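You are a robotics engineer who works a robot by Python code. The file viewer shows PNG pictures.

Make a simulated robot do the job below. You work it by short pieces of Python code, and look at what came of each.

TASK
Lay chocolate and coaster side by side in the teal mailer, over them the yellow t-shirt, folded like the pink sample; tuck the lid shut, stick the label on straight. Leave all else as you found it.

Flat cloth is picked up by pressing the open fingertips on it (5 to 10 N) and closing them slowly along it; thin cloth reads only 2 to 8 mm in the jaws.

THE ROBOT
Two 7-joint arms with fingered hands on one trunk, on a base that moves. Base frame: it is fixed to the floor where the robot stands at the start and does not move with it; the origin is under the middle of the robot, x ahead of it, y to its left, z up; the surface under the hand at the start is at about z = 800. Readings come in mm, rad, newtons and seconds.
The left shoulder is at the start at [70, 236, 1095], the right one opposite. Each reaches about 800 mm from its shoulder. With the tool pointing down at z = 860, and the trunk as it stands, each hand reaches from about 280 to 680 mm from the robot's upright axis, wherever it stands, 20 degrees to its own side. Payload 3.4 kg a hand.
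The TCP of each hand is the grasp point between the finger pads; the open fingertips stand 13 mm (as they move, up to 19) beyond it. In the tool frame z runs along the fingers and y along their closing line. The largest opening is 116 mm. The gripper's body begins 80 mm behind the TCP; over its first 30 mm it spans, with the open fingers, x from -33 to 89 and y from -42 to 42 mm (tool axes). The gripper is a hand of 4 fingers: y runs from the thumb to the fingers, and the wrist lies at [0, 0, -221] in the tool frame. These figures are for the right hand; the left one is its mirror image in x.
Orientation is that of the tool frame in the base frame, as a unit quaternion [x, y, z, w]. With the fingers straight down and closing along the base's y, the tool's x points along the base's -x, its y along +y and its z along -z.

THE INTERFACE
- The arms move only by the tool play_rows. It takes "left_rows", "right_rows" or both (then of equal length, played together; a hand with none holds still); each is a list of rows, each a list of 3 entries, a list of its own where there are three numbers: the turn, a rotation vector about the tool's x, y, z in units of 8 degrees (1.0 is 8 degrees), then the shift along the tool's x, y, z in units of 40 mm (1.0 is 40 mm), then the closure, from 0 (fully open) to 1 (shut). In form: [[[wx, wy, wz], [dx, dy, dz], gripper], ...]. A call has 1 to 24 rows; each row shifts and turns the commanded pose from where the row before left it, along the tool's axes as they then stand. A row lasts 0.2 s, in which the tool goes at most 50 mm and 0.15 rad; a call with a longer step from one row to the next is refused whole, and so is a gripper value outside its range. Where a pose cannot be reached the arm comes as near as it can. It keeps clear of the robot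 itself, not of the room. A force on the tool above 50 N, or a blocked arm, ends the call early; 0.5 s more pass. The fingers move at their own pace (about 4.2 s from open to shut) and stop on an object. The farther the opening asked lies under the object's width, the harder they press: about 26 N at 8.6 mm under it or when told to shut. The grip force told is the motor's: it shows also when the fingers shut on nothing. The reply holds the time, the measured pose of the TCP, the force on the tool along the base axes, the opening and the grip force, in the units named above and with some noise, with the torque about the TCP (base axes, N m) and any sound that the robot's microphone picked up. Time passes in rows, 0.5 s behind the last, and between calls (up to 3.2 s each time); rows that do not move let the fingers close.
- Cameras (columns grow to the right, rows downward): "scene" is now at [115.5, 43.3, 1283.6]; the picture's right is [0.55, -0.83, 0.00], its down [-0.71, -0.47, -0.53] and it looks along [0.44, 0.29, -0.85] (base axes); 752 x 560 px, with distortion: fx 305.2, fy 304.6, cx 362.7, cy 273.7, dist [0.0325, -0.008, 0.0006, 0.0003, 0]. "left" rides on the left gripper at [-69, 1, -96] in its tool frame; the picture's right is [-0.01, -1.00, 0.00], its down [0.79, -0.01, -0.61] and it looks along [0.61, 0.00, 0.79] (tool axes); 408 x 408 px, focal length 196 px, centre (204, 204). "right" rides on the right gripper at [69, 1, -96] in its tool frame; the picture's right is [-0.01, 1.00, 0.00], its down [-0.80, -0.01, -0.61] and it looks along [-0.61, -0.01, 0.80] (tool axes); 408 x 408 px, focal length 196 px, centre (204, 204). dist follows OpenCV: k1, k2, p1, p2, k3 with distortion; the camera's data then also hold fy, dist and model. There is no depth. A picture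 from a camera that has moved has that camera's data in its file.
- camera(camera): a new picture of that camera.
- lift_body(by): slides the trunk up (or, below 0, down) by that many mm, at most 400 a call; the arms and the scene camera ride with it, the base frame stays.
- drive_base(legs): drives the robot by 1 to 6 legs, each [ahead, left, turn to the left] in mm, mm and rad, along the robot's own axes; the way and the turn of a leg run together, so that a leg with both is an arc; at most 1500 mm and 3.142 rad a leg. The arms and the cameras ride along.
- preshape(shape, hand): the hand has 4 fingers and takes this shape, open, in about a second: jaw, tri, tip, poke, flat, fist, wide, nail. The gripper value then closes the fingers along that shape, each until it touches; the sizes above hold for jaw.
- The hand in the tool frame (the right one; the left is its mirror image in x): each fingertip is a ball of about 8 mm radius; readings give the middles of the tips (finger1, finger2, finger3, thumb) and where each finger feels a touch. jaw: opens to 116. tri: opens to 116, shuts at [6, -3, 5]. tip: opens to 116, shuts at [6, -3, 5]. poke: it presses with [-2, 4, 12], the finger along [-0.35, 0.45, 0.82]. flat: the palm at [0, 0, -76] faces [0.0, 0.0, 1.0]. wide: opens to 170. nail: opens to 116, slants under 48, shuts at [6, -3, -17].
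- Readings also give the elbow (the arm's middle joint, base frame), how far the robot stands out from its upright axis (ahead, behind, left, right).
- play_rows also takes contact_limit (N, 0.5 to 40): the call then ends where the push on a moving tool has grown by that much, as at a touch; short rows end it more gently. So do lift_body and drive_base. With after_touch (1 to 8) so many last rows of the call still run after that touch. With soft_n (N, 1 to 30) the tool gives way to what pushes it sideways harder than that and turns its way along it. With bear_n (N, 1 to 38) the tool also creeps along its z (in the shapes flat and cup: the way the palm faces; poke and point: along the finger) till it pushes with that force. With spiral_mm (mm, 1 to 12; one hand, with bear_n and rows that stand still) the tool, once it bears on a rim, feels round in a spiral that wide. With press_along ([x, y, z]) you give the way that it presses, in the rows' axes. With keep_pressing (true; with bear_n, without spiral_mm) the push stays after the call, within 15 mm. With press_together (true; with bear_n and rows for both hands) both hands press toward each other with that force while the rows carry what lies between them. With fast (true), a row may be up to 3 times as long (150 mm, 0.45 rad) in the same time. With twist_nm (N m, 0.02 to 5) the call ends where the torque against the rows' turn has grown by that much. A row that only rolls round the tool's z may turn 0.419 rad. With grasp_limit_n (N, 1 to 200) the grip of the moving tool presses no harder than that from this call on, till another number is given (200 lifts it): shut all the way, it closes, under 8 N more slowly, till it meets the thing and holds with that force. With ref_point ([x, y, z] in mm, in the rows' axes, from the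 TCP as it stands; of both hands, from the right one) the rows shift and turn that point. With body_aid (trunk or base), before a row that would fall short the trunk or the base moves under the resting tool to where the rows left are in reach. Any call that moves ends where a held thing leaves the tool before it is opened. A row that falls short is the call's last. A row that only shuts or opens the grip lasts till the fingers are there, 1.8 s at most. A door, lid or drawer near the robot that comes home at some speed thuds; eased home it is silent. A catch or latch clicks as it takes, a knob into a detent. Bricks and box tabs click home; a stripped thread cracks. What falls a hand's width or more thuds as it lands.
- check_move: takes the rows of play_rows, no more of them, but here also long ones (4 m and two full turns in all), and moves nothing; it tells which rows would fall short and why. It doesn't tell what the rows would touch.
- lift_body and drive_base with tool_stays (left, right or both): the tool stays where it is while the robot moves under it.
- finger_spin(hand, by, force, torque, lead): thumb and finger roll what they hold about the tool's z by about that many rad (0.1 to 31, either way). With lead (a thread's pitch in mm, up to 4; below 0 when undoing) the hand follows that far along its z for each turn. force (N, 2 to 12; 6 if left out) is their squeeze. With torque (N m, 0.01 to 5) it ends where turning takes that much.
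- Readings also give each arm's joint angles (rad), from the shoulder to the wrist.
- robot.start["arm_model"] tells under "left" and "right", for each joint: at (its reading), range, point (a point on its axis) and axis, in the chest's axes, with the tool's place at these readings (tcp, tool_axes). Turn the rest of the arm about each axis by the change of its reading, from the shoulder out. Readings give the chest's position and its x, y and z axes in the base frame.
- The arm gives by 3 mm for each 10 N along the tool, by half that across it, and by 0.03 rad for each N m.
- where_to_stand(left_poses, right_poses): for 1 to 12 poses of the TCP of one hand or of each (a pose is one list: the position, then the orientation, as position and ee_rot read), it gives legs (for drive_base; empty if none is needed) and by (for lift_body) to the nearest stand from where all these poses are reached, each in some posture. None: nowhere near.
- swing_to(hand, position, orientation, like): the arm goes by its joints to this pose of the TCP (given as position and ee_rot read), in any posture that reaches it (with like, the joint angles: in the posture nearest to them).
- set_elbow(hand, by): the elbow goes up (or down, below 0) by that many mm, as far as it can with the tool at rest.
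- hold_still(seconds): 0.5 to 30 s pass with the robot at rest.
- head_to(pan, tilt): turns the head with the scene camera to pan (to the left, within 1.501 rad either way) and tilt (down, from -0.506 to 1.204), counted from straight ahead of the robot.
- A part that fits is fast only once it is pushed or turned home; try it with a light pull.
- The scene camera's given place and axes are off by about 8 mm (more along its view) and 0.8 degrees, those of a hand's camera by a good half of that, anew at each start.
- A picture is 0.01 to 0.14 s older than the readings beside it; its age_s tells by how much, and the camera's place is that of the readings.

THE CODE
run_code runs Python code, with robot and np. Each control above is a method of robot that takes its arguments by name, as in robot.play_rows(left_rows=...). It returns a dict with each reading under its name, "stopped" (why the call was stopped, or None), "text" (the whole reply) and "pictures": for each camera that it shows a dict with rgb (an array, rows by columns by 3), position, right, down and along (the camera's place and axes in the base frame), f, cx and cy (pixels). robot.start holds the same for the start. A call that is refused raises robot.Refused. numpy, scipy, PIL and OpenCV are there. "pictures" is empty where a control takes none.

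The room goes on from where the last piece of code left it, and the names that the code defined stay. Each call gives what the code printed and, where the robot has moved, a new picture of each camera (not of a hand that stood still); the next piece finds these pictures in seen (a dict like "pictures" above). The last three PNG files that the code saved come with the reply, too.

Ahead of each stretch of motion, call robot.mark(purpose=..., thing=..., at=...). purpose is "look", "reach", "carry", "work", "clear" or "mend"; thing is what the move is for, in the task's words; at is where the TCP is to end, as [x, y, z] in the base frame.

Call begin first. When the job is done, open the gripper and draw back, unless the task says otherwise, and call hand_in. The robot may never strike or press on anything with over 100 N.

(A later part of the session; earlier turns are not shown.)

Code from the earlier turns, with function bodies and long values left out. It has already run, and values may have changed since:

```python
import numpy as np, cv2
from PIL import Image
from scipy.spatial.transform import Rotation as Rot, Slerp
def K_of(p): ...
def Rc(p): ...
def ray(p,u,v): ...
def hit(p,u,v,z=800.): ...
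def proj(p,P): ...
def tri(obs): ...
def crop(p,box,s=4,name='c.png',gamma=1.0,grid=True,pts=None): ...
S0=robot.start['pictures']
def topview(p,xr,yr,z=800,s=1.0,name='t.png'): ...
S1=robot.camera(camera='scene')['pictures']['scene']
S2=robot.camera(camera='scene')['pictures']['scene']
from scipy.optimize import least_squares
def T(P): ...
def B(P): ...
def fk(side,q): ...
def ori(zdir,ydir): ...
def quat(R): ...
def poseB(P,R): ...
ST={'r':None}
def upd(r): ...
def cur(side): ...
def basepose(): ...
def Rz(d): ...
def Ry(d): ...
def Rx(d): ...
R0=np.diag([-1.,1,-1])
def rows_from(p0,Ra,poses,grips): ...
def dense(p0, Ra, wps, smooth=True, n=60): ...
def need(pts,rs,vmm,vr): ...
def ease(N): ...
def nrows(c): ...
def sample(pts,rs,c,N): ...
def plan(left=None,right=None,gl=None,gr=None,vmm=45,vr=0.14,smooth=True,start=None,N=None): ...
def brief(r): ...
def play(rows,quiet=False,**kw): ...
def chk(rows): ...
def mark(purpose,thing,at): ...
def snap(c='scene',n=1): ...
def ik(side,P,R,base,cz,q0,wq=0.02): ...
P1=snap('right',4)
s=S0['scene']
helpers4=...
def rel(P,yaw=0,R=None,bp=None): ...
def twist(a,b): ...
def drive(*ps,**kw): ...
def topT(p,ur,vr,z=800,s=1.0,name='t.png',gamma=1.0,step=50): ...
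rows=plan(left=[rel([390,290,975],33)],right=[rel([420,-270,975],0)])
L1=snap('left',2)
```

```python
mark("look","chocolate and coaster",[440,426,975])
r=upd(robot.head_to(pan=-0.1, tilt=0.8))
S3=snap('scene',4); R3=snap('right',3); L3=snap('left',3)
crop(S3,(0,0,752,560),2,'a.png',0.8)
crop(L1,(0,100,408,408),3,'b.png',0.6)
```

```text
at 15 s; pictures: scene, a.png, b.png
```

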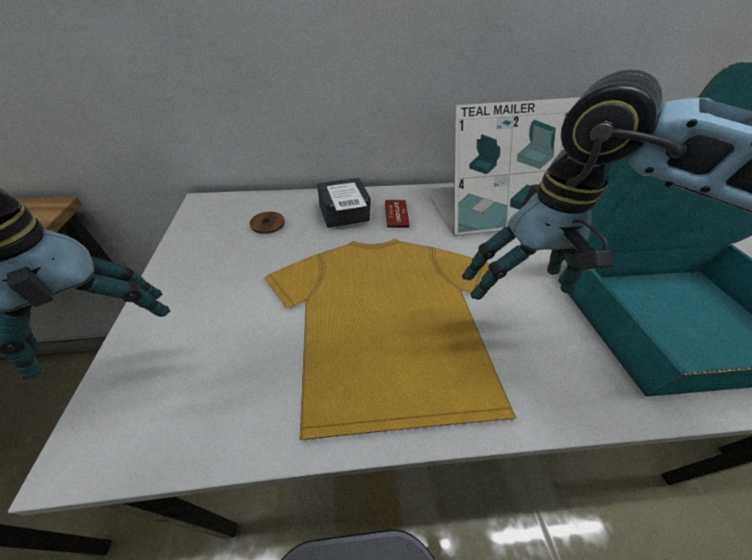

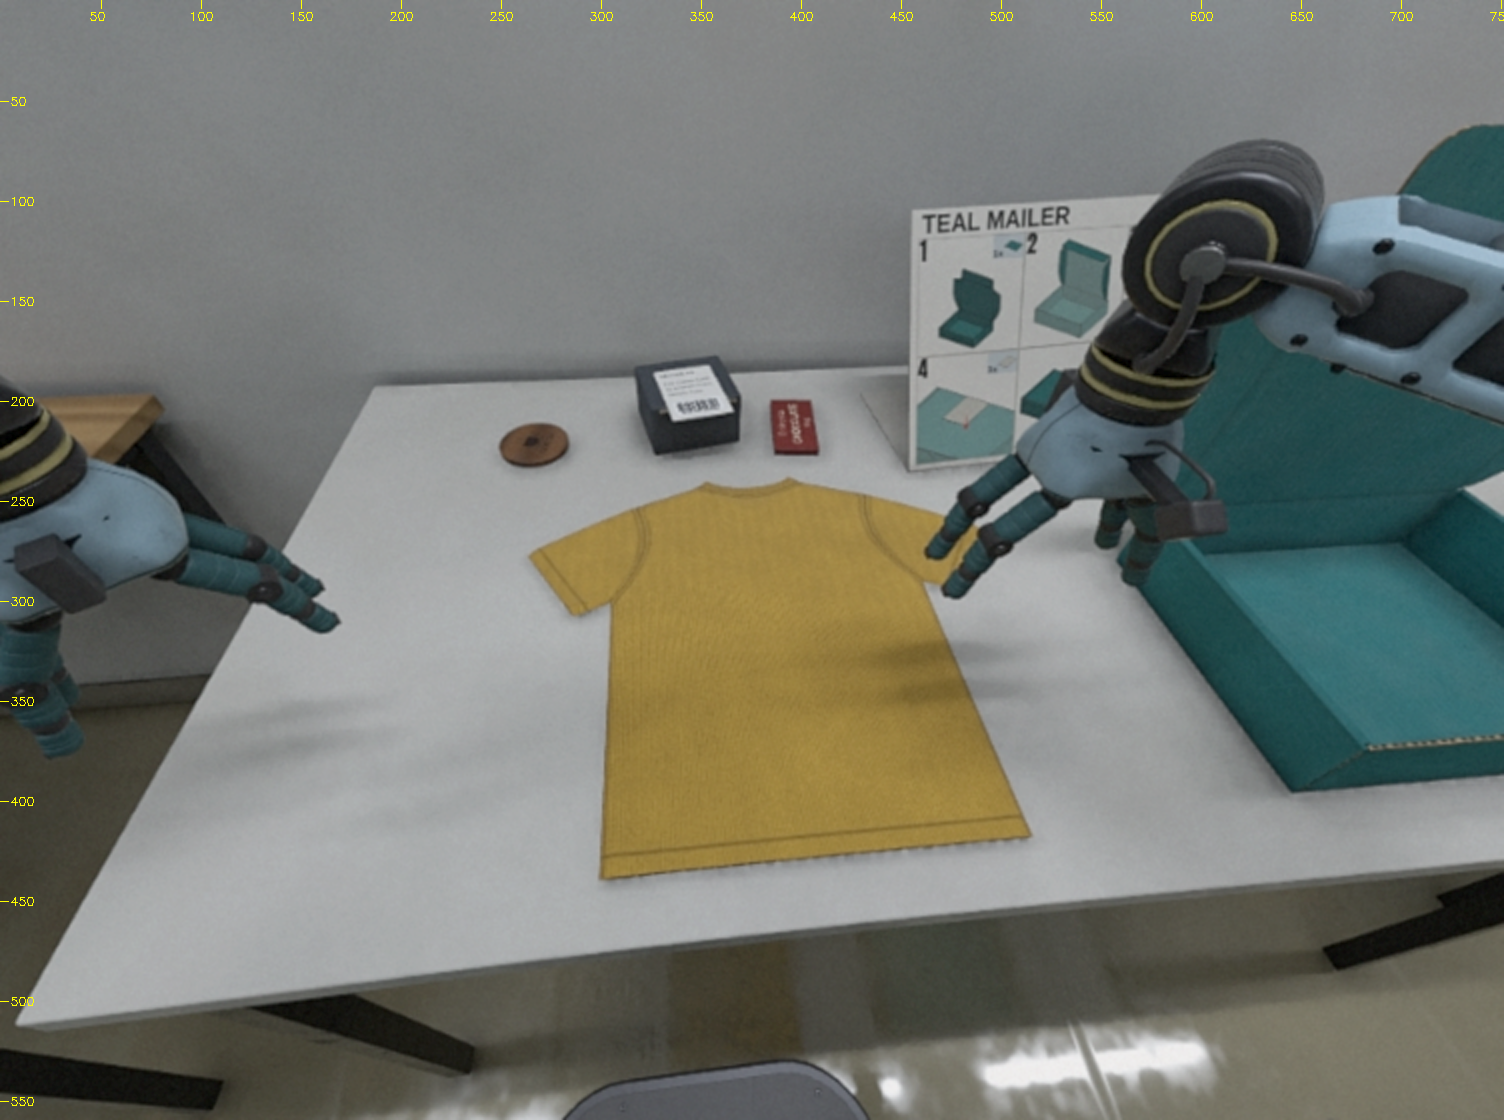

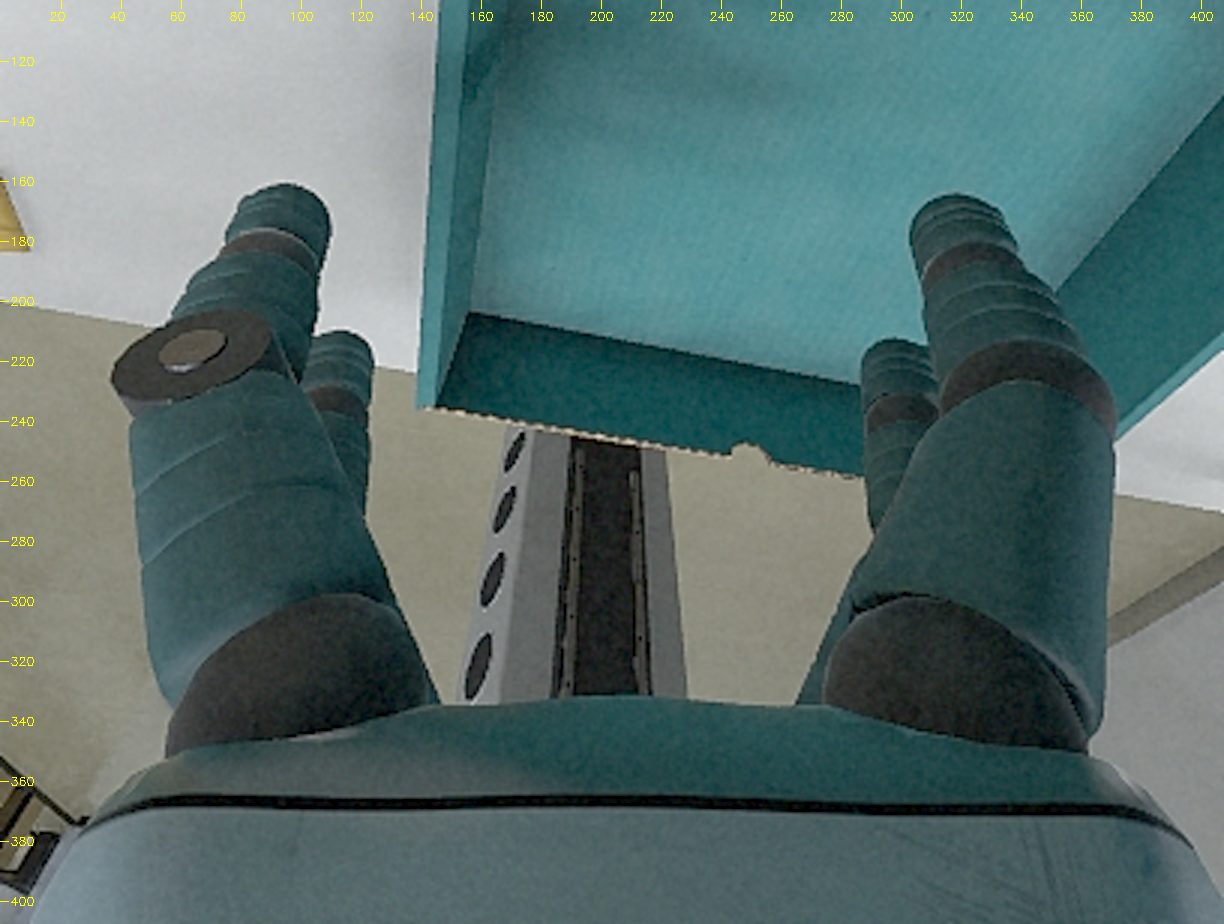

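```python
# column edges: azimuth lines from two views (robot frame = base frame at that time)
def az(p,u,v):
    d=ray(p,u,v); return p['position'][:2],d[:2]/np.linalg.norm(d[:2])
def isect(a,b):
    t=np.linalg.solve(np.stack([a[1],-b[1]],1),b[0]-a[0]); return a[0]+a[1]*t[0]
print('back-left',isect(az(S0['left'],280,298),az(L1,152,332)))
print('black left',isect(az(S0['left'],269,200),az(L1,183,331)))
print('black right',isect(az(S0['left'],296,192),az(L1,217,331)))
for uu in (152,166,183,217,229):
    o,d=az(L1,uu,331); print(uu,[ (o+d*((y-o[1])/d[1])).round() for y in (80,0,-80)])
d=ray(L1,200,331); print(d, L1['position'])
print(S3['position'],T(S3['position']), T(hit(S3,380,531,250)),T(hit(S3,380,531,1150)))
crop(S3,(445,90,590,245),8,'a.png',1.0)
crop(S3,(235,165,425,250),7,'b.png',0.8)
topT(S3,(230,1050),(150,1200),s=1.3,name='c.png');
```

```text
back-left [ 27.51 173.74]
black left [-154.73    7.67]
black right [82.36 53.38]
152 [array([-230.,   80.]), array([-449.,    0.]), array([-667.,  -80.])]
166 [array([-119.,   80.]), array([-302.,    0.]), array([-485.,  -80.])]
183 [array([-18.,  80.]), array([-169.,    0.]), array([-320.,  -80.])]
217 [array([118.,  80.]), array([11.,  0.]), array([-96., -80.])]
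229 [array([153.,  80.]), array([57., -0.]), array([-38., -80.])]
[-0.8  -0.5  -0.33] [ 450.7  328.9 1071.1]
[ -87.4  697.8 1301.1] [ 155.8   685.78 1301.1 ] [234.19 632.91 250.  ] [ 167.07  678.18 1150.  ]
at 15 s; pictures: a.png, b.png, c.png
```

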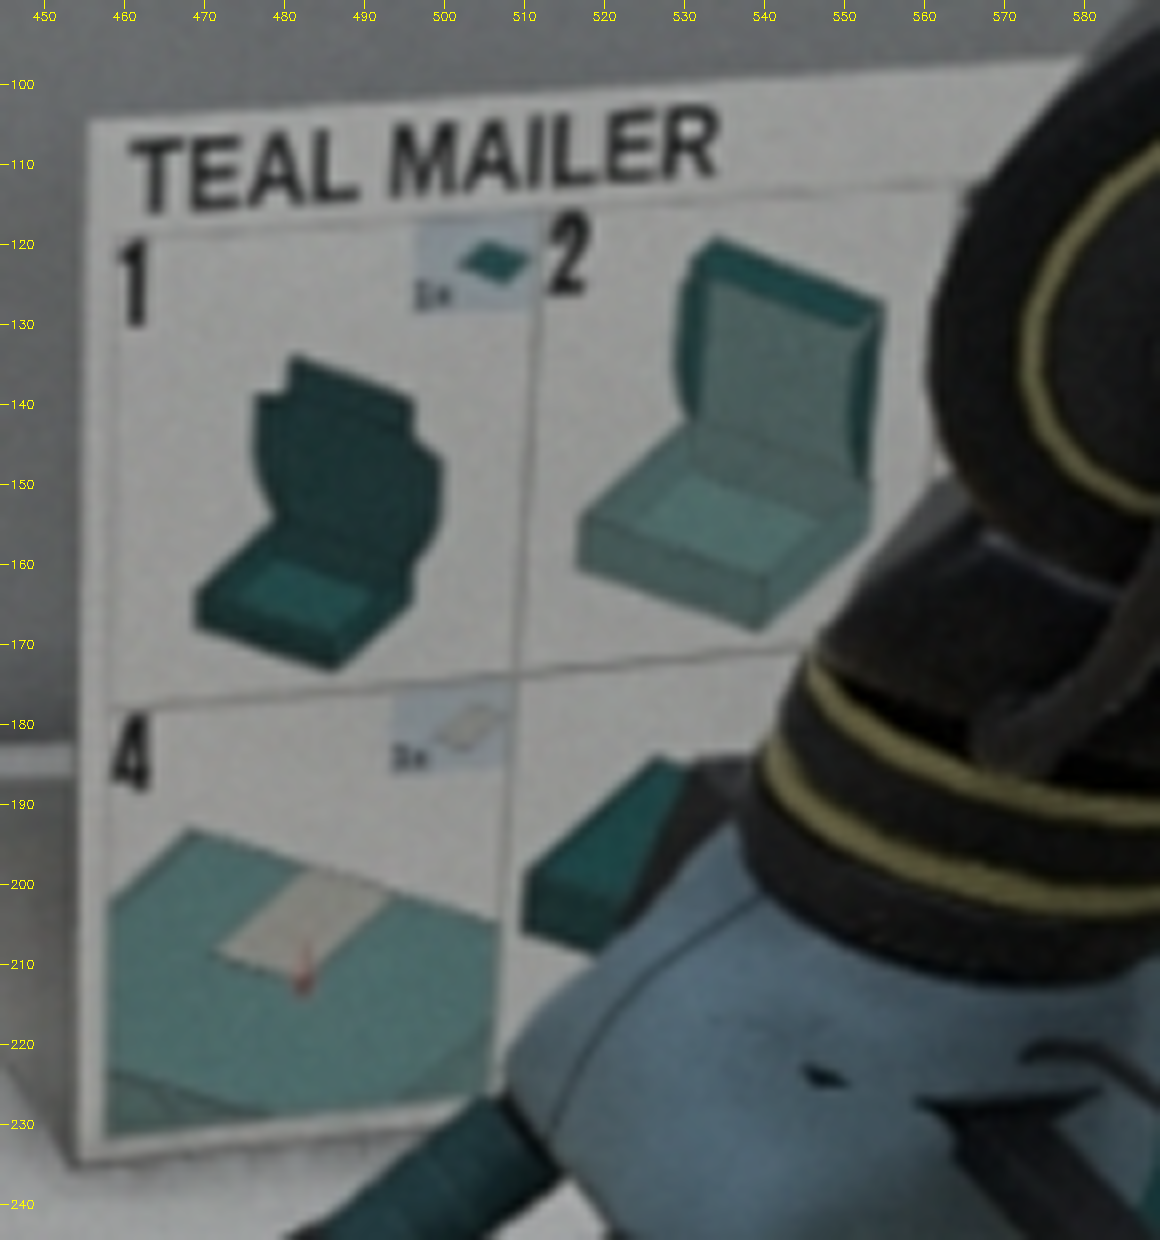

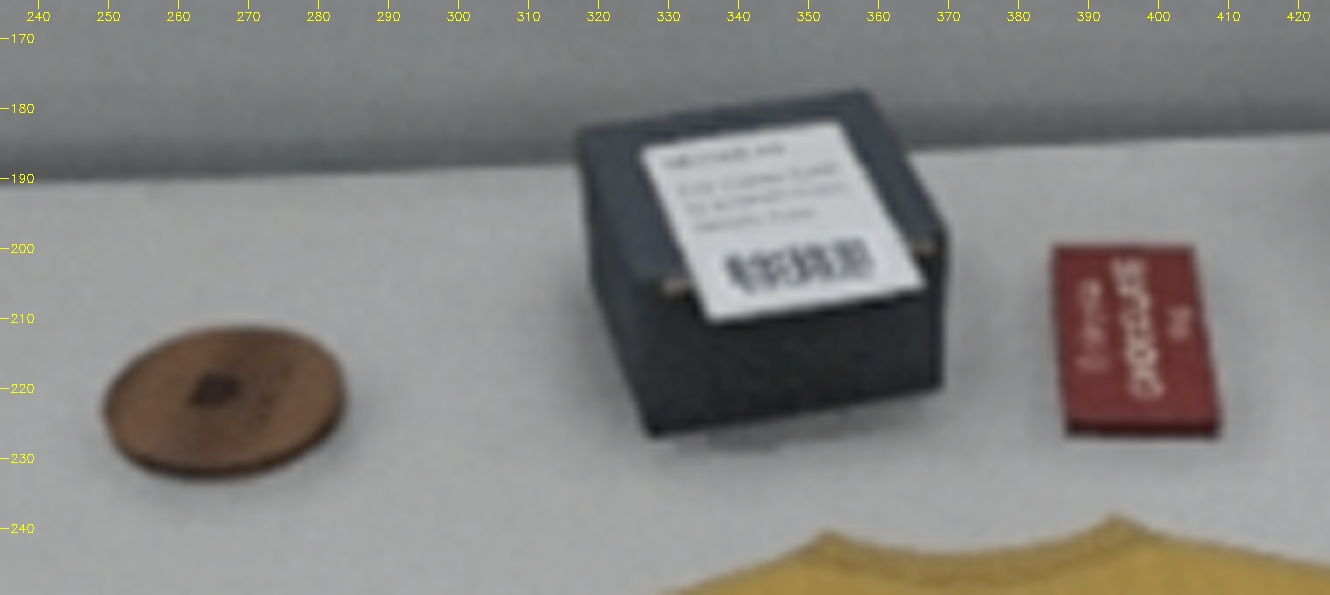

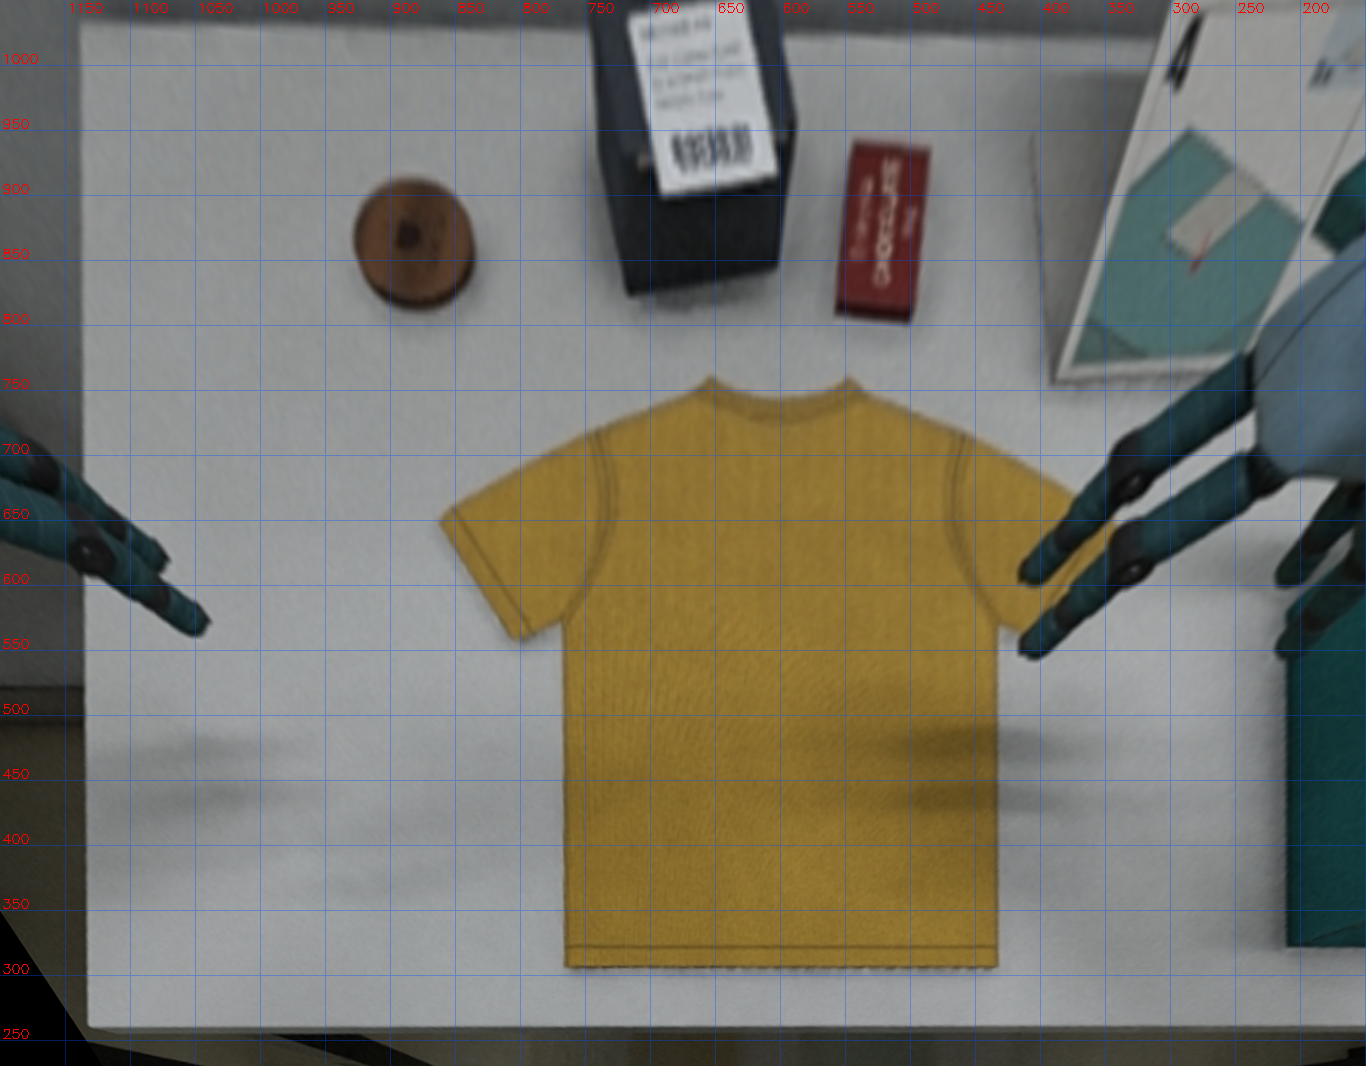

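```python
crop(R3,(130,170,408,330),5,'a.png',0.7)
crop(S3,(250,225,530,450),5,'b.png',0.8)
crop(S3,(540,220,752,410),6,'c.png',0.6)
```

```text
at 15 s; pictures: a.png, b.png, c.png
```

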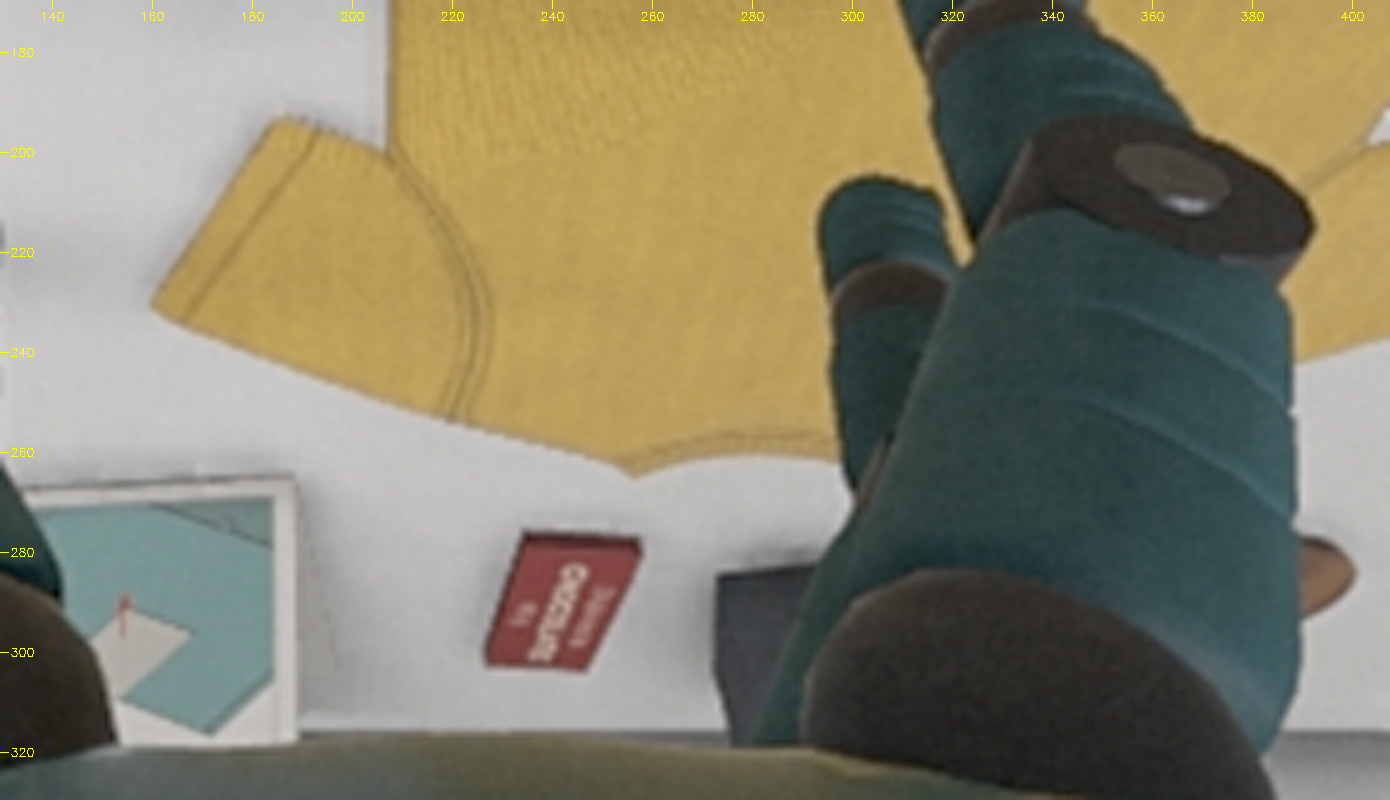

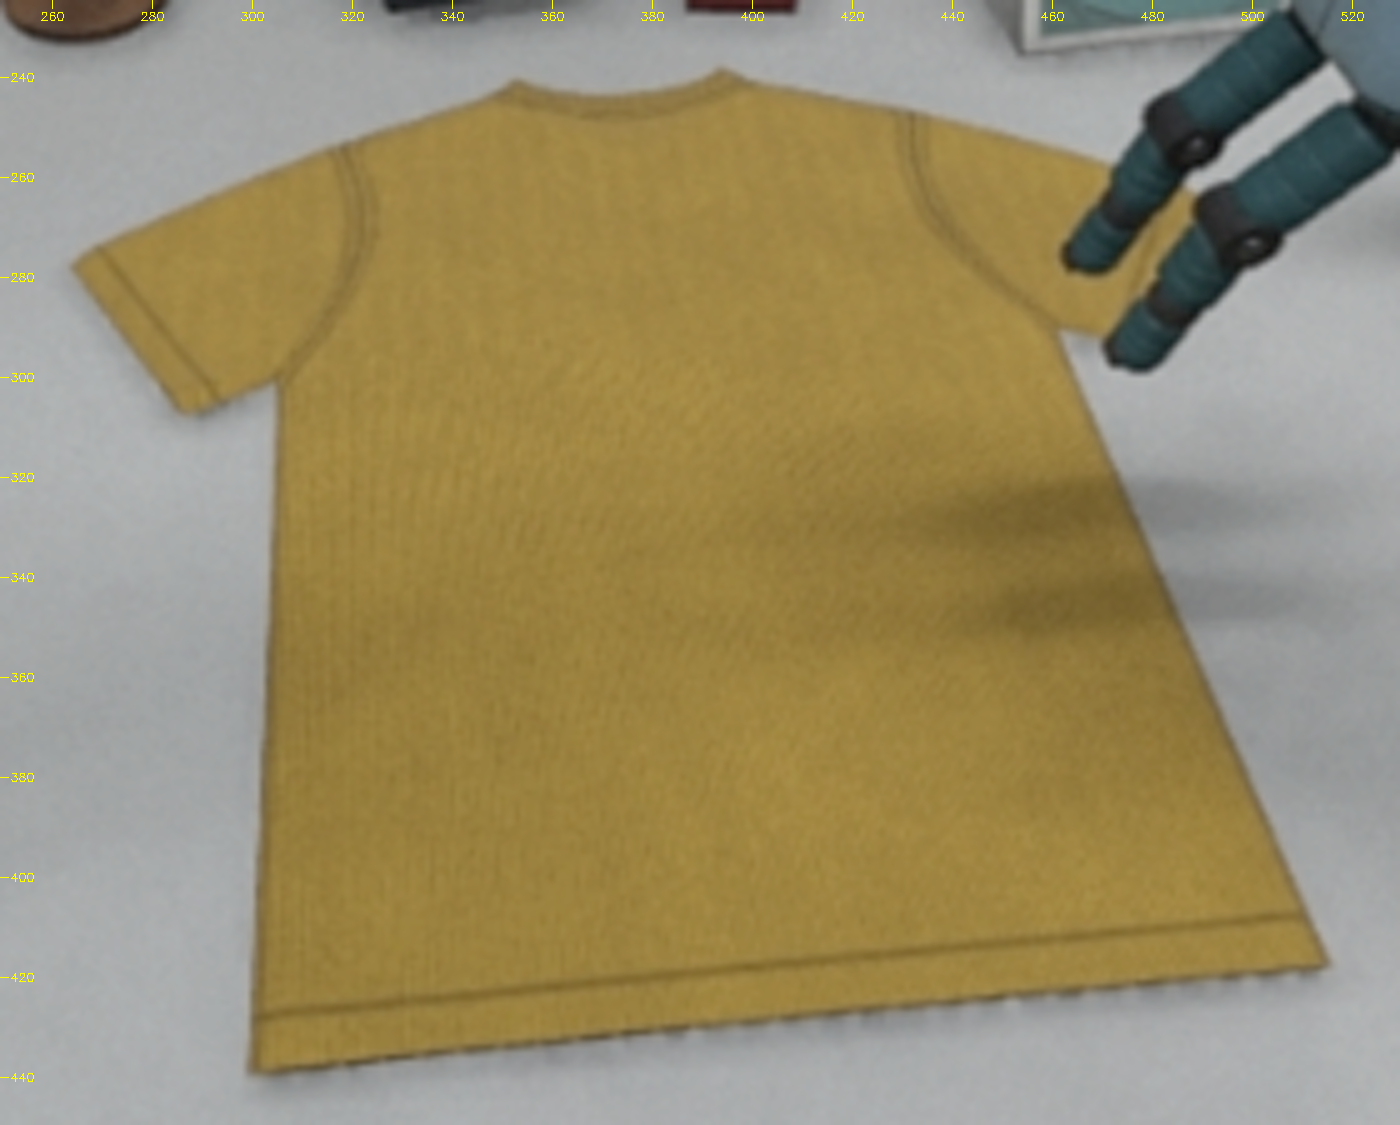

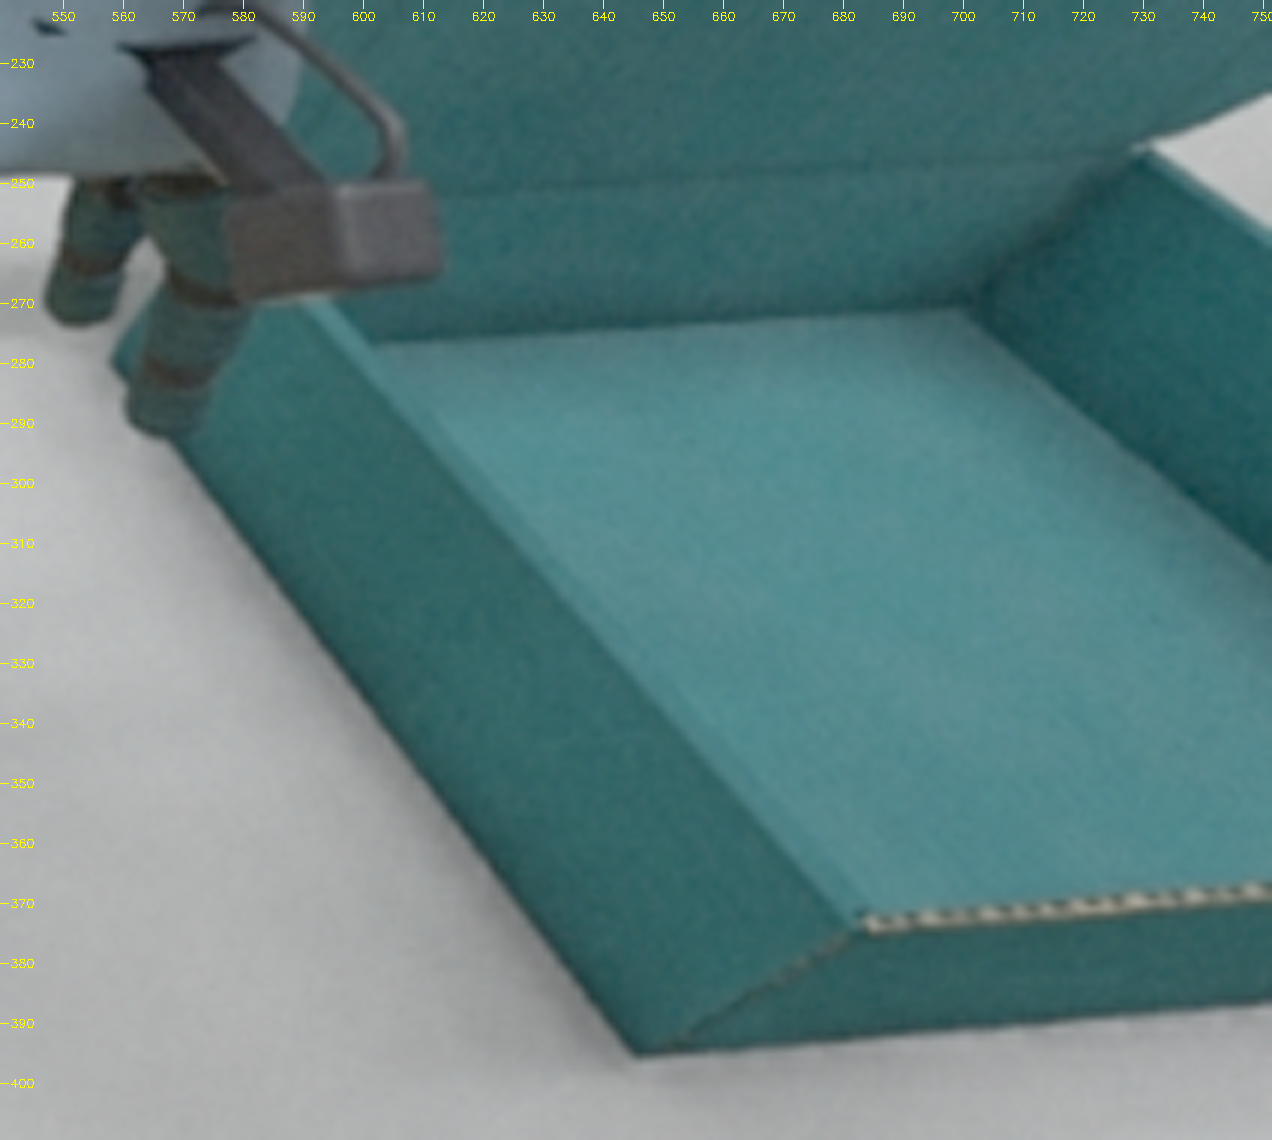

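```python
helpers5 = r'''
CAL={'scene':np.zeros(6),'left':np.zeros(6),'right':np.zeros(6)}
def cal(p,name=None,c=None):
    name=name or p.get('name'); c=CAL[name] if c is None else c
    p0=p.get('raw',p); R=Rc(p0); Rn=R@Rot.from_rotvec(c[3:]).as_matrix()
    q=dict(p0); q['raw']=p0; q['name']=name; q['position']=p0['position']+R@c[:3]; q['right'],q['down'],q['along']=Rn.T
    return q
def tips(r,side):
    R=Rot.from_quat(r[side+'_ee_rot']).as_matrix(); return np.array(r[side+'_position'])+np.array(r[side+'_fingertips'])@R.T
def bundle(PT,FIX,zt0=800,zts=20):
    names=list(PT); cams=['scene','left','right']
    X0=[]
    for n in names:
        h,obs=PT[n]
        X0.append(hit(cal(obs[0][0]),obs[0][1],obs[0][2],zt0+h) if h is not None else tri([(cal(p),u,v) for p,u,v in obs])[0])
    x0=np.concatenate([np.concatenate([CAL[c] for c in cams]),[zt0],np.ravel(X0)])
    def f(x,pr=False):
        C={c:x[6*i:6*i+6] for i,c in enumerate(cams)}; zt=x[18]; X=x[19:].reshape(-1,3); res=[]; cache={}
        def cc(p):
            if id(p) not in cache: cache[id(p)]=cal(p,c=C[p['name']])
            return cache[id(p)]
        for n,P in zip(names,X):
            h,obs=PT[n]; e=[]
            for p,u,v in obs: d=proj(cc(p),P)[0]-[u,v]; res+=list(d/0.7); e.append(round(float(np.linalg.norm(d)),1))
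            if h is not None: res.append((P[2]-zt-h)/0.7)
            if pr: print(n,T(P),e)
        for p,P,u,v,sg in FIX:
            d=proj(cc(p),P)[0]-[u,v]; res+=list(d/sg)
            if pr: print('fix',d)
        for c in cams:
            k=1 if c=='scene' else 0.6
            res+=list(C[c][:3]/(5*k))+list(C[c][3:]/(0.009*k))
        res.append((zt-zt0)/zts)
        return np.array(res)
    s=least_squares(f,x0,loss='soft_l1',x_scale=np.concatenate([[1,1,1,.002,.002,.002]*3,np.ones(len(x0)-18)])); f(s.x,True)
    for i,c in enumerate(cams): CAL[c]=s.x[6*i:6*i+6]; print(c,CAL[c][:3],np.degrees(CAL[c][3:]))
    print('table z',s.x[18]); return {n:T(P) for n,P in zip(names,s.x[19:].reshape(-1,3))}
'''
open('/workdir/h5.py','w').write(helpers5); exec(helpers5)
s0=dict(S0['scene'],name='scene'); l0=dict(S0['left'],name='left'); r0=dict(S0['right'],name='right'); S1['name']='scene'; S2['name']='scene'
PT=dict(
 slvRtop=(2,[(s0,272.5,171),(R3,159.7,230.5),(S2,461,321.5)]),
 slvRbot=(2,[(s0,233,191.5),(R3,185,193),(l0,16,70.5),(S2,419,324.5)]),
 pitR=(2,[(s0,221.5,185.5),(R3,207,199.5),(S3,461.2,290.3),(S2,412,314.5)]),
 pitL=(2,[(s0,86,159),(S3,305,300.8),(R3,403.5,198)]),
 neckR=(2,[(s0,214,128.5),(R3,256.5,264.5),(S3,394,238.2),(S2,426.5,268.5)]),
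 neckL=(2,[(s0,176,122),(S3,352.8,240.4),(S2,402.5,254.5)]),
 slvLtop=(2,[(s0,72.5,134.5),(S3,263.8,277.7)]),
 hemR=(2,[(S3,515.3,417.8),(L1,10,183)]),
 hemL=(2,[(S3,299.3,439.5),(L3,271,236)]),
 chFR=(0,[(S3,408.8,227),(R3,234.5,275.5)]),
 chFL=(0,[(S3,386.8,227),(R3,257,276.8),(S2,435.8,263)]),
 chBRt=(None,[(S3,405,199.5),(R3,226.3,302.5)]),
 chBLt=(None,[(S3,384.8,199.5),(R3,247,303.8),(S2,462,250)]),
 dispFR=(0,[(S3,369,219.8),(R3,273,284.5),(S2,431.5,252)]),
 dispFL=(0,[(S3,327,227),(s0,167,105.5),(S2,402.5,241.5)]),
 labFL=(None,[(S3,335.5,210.5),(s0,154.5,84.3),(S2,404.5,229)]),
 labFR=(None,[(S3,366.5,205.8),(s0,185.5,86),(S2,424,235.3)]),
 labBL=(None,[(S3,326,185.8),(s0,170,60.8)]),
 labBR=(None,[(S3,354.3,182),(s0,199.8,62)]),
 coaster=(8,[(S3,266.5,221.2),(s0,119.7,88.5)]),
 FLt=(None,[(s0,262.3,280.5),(l0,221.5,210),(S2,412.5,429.5),(S3,681.5,374.5),(L1,138.3,235.3)]),
 FLb=(0,[(s0,274,302.5),(S3,645.5,395.5),(S2,408.5,455.5)]),
 FLin=(3,[(l0,223.5,179),(L1,156,203.5)]),
 FRt=(None,[(s0,488,330),(S1,268,506)]),
 FRb=(0,[(s0,472.5,347.5),(S1,275,530.5)]),
 BRt=(None,[(s0,491,200.5),(r0,213,198.5),(S1,186.5,384),(S3,731,244),(P1,351.5,174.5)]),
 BRin=(3,[(s0,473,227),(r0,216.5,169),(S3,699.5,270.5),(S1,192,414.5)]),
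 notch=(None,[(s0,371,307.5),(l0,354,170.5),(L1,248.5,247.5)]),
 tabBR=(0,[(s0,617,128),(P1,153.5,294)]),
 tabFR=(0,[(s0,724,450),(S1,445,402.5)]),
 tabBL=(0,[(s0,85,52.3),(S3,187,193)]),
 tabFL=(0,[(S3,8,511.5),(S2,202,244)]),
 cardL=(0,[(S3,454,235),(R3,188,264.5)]),
)
tp=tips(S3['state'],'right'); print(T(tp), proj(S3,tp))
FIX=[(S3,tp[0],475.5,294.5,1.5),(S3,tp[1],466.5,275.5,1.5),(S3,tp[2],553,269,1.5),(S3,tp[3],567,287.5,1.5)]
W=bundle(PT,FIX)
```

```text
[[421.13 490.48 969.12]
 [459.22 490.34 969.65]
 [459.55 358.24 969.58]
 [421.06 357.88 969.36]] [[481.95 293.7 ]
 [472.81 274.25]
 [557.92 268.27]
 [572.73 287.17]]
slvRtop [640.79 335.06 802.82] [0.4, 0.2, 0.3]
slvRbot [552.76 390.23 803.02] [0.8, 0.1, 0.2, 0.3]
pitR [566.7  426.05 802.72] [0.8, 0.5, 0.1, 0.1]
pitL [566.45 760.   802.97] [0.5, 0.1, 0.4]
neckR [752.89 540.62 802.86] [0.6, 0.4, 0.3, 1.0]
neckL [753.45 646.28 802.88] [0.4, 0.1, 0.5]
slvLtop [639.62 853.13 803.1 ] [0.5, 0.6]
hemR [305.15 427.09 802.58] [0.3, 0.4]
hemL [304.29 759.19 802.77] [0.2, 0.4]
chFR [798.64 493.69 800.97] [0.4, 0.3]
chFL [804.3  550.56 800.82] [0.3, 0.2, 0.4]
chBRt [918.47 480.92 809.27] [0.2, 0.2]
chBLt [921.28 539.56 810.82] [0.2, 0.3, 0.3]
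dispFR [839.49 596.69 801.11] [0.5, 0.1, 1.2]
dispFL [817.08 711.01 801.  ] [0.2, 0.0, 0.6]
labFL [789.01 685.03 871.52] [0.2, 0.3, 0.6]
labFR [800.03 608.02 873.66] [0.2, 0.2, 0.4]
labBL [896.92 706.15 876.51] [0.1, 0.0]
labBR [912.35 629.39 876.42] [0.2, 0.1]
coaster [845.64 868.98 808.79] [0.3, 0.3]
FLt [320.56 201.1  878.89] [0.4, 0.3, 0.8, 0.6, 0.6]
FLb [321.94 200.47 801.  ] [0.9, 0.1, 0.5]
FLin [322.64 191.95 803.93] [0.3, 0.3]
FRt [ 322.73 -137.37  875.4 ] [0.4, 0.3]
FRb [ 323.63 -138.07  800.97] [0.7, 0.7]
BRt [ 580.64 -136.03  879.16] [0.2, 0.5, 1.0, 0.5, 0.3]
BRin [ 579.01 -126.96  804.16] [0.2, 0.5, 0.6, 0.9]
notch [320.71  30.5  869.46] [0.1, 1.1, 1.8]
tabBR [1016.41 -475.13  800.89] [0.2, 0.2]
tabFR [ 261.43 -473.08  800.9 ] [0.2, 0.3]
tabBL [1016.66 1120.62  800.69] [0.7, 0.5]
tabFL [ 260.07 1118.58  800.92] [0.1, 0.4]
cardL [754.3  383.25 800.92] [0.4, 0.3]
fix [ 2.96 -0.8 ]
fix [ 2.98 -1.26]
fix [ 0.95 -0.18]
fix [1.49 0.22]
scene [0.19 0.56 1.29] [-0.06  0.58 -0.37]
left [ 0.09 -3.32 -5.05] [ 0.04 -0.42 -0.5 ]
right [-1.29 -1.77 -1.19] [-0.14 -0.06  0.05]
table z 800.9045356209472
at 15 s; pictures: none, as the robot has not moved
```

```python
S3c=cal(S3)
pts=np.array([T(hit(S3c,u,v,808.5)) for u,v in [(249.5,222),(283.8,221),(270,211),(262,231),(255,214.8),(279,227)]])
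s=least_squares(lambda x:np.linalg.norm(pts[:,:2]-x[:2],axis=1)-x[2],[846,869,45]); print('coaster',s.x,s.fun)
CH=np.array([860.5,516.5]); CO=s.x[:2]
bp=np.array([250,695,0.])
b0=basepose(); sh=np.array([b0[0]-bp[0],b0[1]-bp[1],0])
for z in (920,815):
    print(ik('right',[*CH,z],Rz(-5.6)@R0,bp,1095,ST['r']['right_joint angles'])[:3])
    print(ik('left',[*CO,z],R0,bp,1095,ST['r']['left_joint angles'])[:3])
rows=plan(left=[(np.array([*CO,920])+sh,R0)],right=[(np.array([*CH,920])+sh,Rz(-5.6)@R0)],gl=0.08,gr=0.33)
chk(rows)
mark("reach","chocolate and coaster",[*CH,920])
r=play(rows)
```

```text
coaster [847.85 868.66  45.13] [-0.28 -0.33 -0.4  -0.4   0.69  0.73]
(array([ 1.76,  0.33, -1.82,  0.86, -1.31,  1.55,  2.17]), np.float64(0.002828645326009495), np.float64(0.000871705169829283))
(array([-1.13,  2.55,  1.04,  1.38, -1.17,  1.24, -0.92]), np.float64(28.26586316230646), np.float64(8.589198785719985))
(array([ 1.59,  0.32, -1.87,  0.85, -1.36,  1.37,  2.17]), np.float64(0.0029354722233453216), np.float64(0.0008503721474309122))
(array([-1.13,  2.55,  0.78,  1.52, -1.15,  0.89, -0.89]), np.float64(46.702979721395366), np.float64(11.88128429558055))
7 rows: left hand would fall short: row 6, 7 (row 6: joint 1, 2 at its end (1 is at the shoulder); short by 30.0 mm and 0.07 rad; another posture of the arm reaches the last pose; with body_aid the robot looks for a place from which the rows are in reach)
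left fingertips at the last pose, as now bent (base frame): [[274.0, 1095.0, 915.0], [238.0, 1082.0, 915.0], [283.0, 958.0, 915.0], [319.0, 971.0, 915.0]]
right fingertips at the last pose, as now bent (base frame): [[375.0, 759.0, 915.0], [412.0, 769.0, 915.0], [444.0, 641.0, 915.0], [407.0, 631.0, 915.0]]
t 16.6 stopped None base [ 13.43 697.11   0.  ] chest z 1095.3
  left [569.11 894.65 931.9 ] z [ 0. -0. -1.] y [-0.12  0.99 -0.  ] F [-0.43  0.58 -0.4 ] w 107.3 gf 0.0 q [-1.154, 2.55, 1.117, 1.363, -1.189, 1.44, -0.789] elb [ 310. 1062. 1182.]
  right [608.73 510.94 924.2 ] z [-0.  0. -1.] y [0.09 1.   0.  ] F [-0.32  0.01 -0.3 ] w 78.5 gf 0.0 q [1.812, 0.456, -1.833, 1.08, -1.307, 1.536, 2.251] elb [ 338.  363. 1150.]
   > left hand out of reach, approached as far as the arm can: row 6 (row 6: joint 1, 2 at its end (1 is at the shoulder); short by 30.0 mm and 0.07 rad)
   > left joints allow a turn about the tool's z of: [2.094, -3.665]
   > right joints allow a turn about the tool's z of: [0.698, -5.236]
at 17 s; pictures: scene, right, left
```

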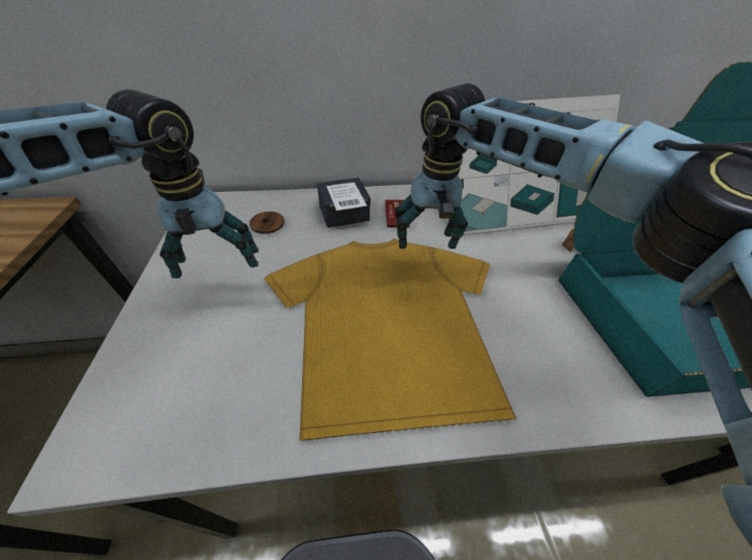

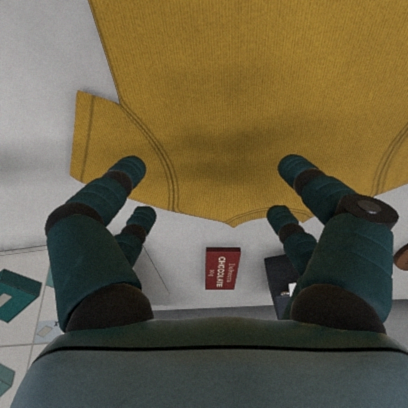

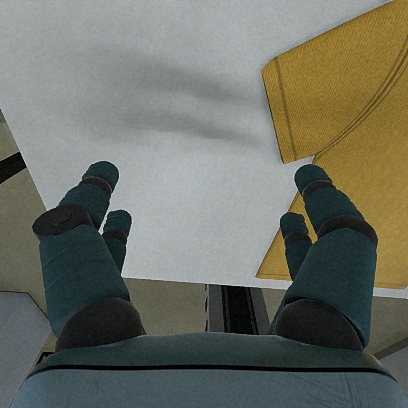

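```python
b0=basepose(); sh=np.array([b0[0]-bp[0],b0[1]-bp[1],0])
tgt=np.array([*CO,935])+sh
q0=np.array(ST['r']['left_joint angles'])
q1,e,a,pts=ik('left',tgt,R0,b0,1095,[1.76,0.4,-1.8,0.9,-1.3,1.55,-1.0]); print(q1,e,a,pts[3])
for t in np.linspace(0,1,11):
    p,R,pts=fk('left',q0*(1-t)+q1*t); o=np.array([b0[0],b0[1],1095]); print(round(t,1),p+o,R[:,2],pts[3]+o)
S4=snap('scene',4); R4=snap('right',3); L4=snap('left',3)
crop(S4,(445,90,630,245),7,'a.png',1.0)
crop(R4,(0,190,330,408),4,'b.png',0.7)
```

```text
[ 1.79  0.38 -1.8   0.96 -1.31  1.57 -1.01] 7.22336598616167e-05 2.065518194270336e-05 [ 338.91 1007.62 1148.62]
0.0 [561.9  895.29 934.38] [ 0.01 -0.   -1.  ] [ 306.32 1062.34 1182.57]
0.1 [ 567.61 1065.45  994.72] [ 0.11  0.1  -0.99] [ 247.7  1114.45 1214.84]
0.2 [ 518.41 1203.52 1019.7 ] [ 0.14  0.11 -0.98] [ 183.83 1157.47 1213.36]
0.3 [ 455.27 1286.15  989.8 ] [ 0.16  0.01 -0.99] [ 132.56 1187.93 1179.93]
0.4 [ 418.37 1303.1   919.84] [ 0.17 -0.17 -0.97] [ 108.57 1203.29 1125.7 ]
0.5 [ 424.77 1259.17  845.14] [ 0.15 -0.36 -0.92] [ 118.58 1202.35 1068.09]
0.6 [ 464.37 1172.2   797.98] [ 0.09 -0.51 -0.85] [ 159.19 1185.43 1025.47]
0.7 [ 513.54 1067.66  791.  ] [-0.02 -0.57 -0.82] [ 218.08 1154.27 1011.53]
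0.8 [554.44 971.39 817.52] [-0.12 -0.5  -0.86] [ 278.12 1111.74 1031.42]
0.9 [584.83 902.58 865.95] [-0.13 -0.3  -0.95] [ 322.61 1061.34 1080.94]
1.0 [611.8  868.98 935.  ] [-0.  0. -1.] [ 339.84 1006.65 1148.62]
at 17 s; pictures: a.png, b.png
```

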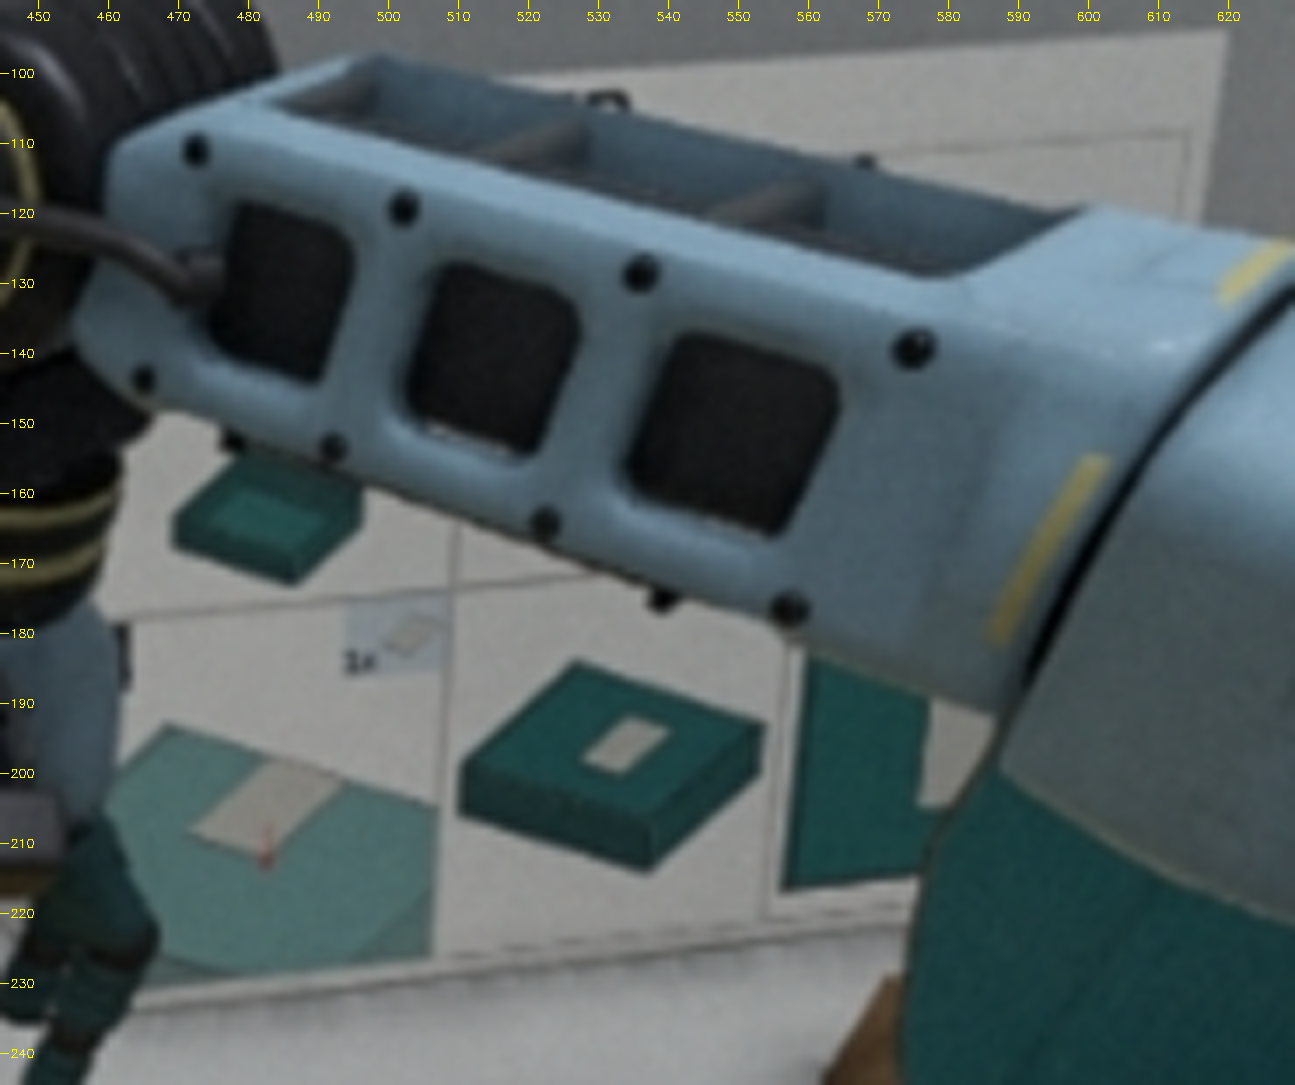

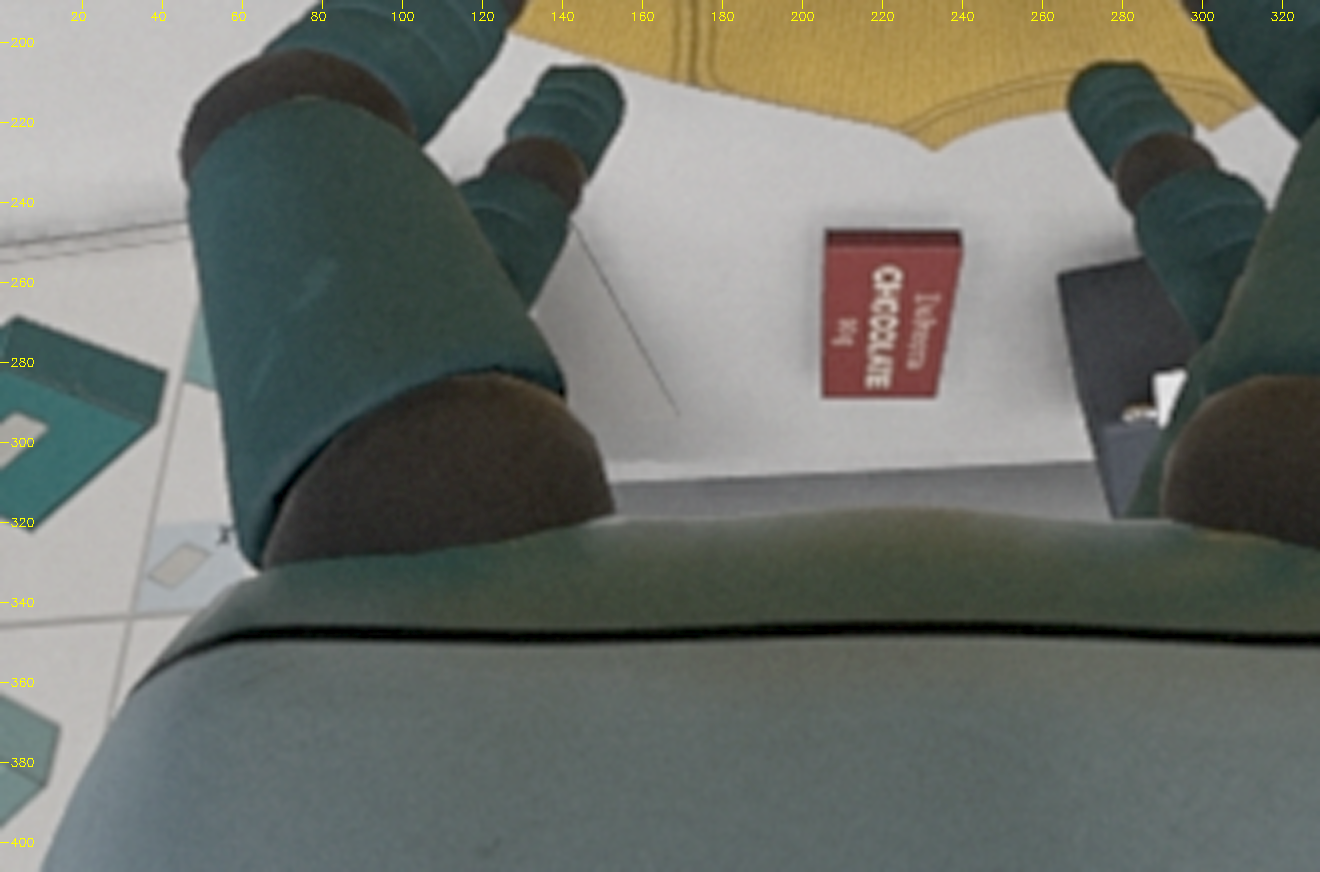

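```python
mark("mend","coaster",tgt)
pb=poseB(tgt,R0)
try:
    r=upd(robot.swing_to(hand='left',position=pb[:3],orientation=pb[3:],like=[float(x) for x in q1])); brief(r)
except robot.Refused as e: print('refused',e)
```

```text
t 21.2 stopped None base [ 13.53 697.07   0.  ] chest z 1095.4
  left [611.83 871.39 934.9 ] z [-0. -0. -1.] y [ 0.  1. -0.] F [-0.41  0.04 -0.5 ] w 107.3 gf 0.0 q [1.787, 0.424, -1.758, 1.037, -1.353, 1.587, -0.979] elb [ 341. 1018. 1147.]
  right [609.02 511.15 924.2 ] z [ 0.  0. -1.] y [0.09 1.   0.  ] F [-0.03  0.22  0.1 ] w 78.5 gf 0.1 q [1.812, 0.457, -1.831, 1.084, -1.311, 1.536, 2.255] elb [ 338.  363. 1150.]
at 21 s; pictures: scene, left
```

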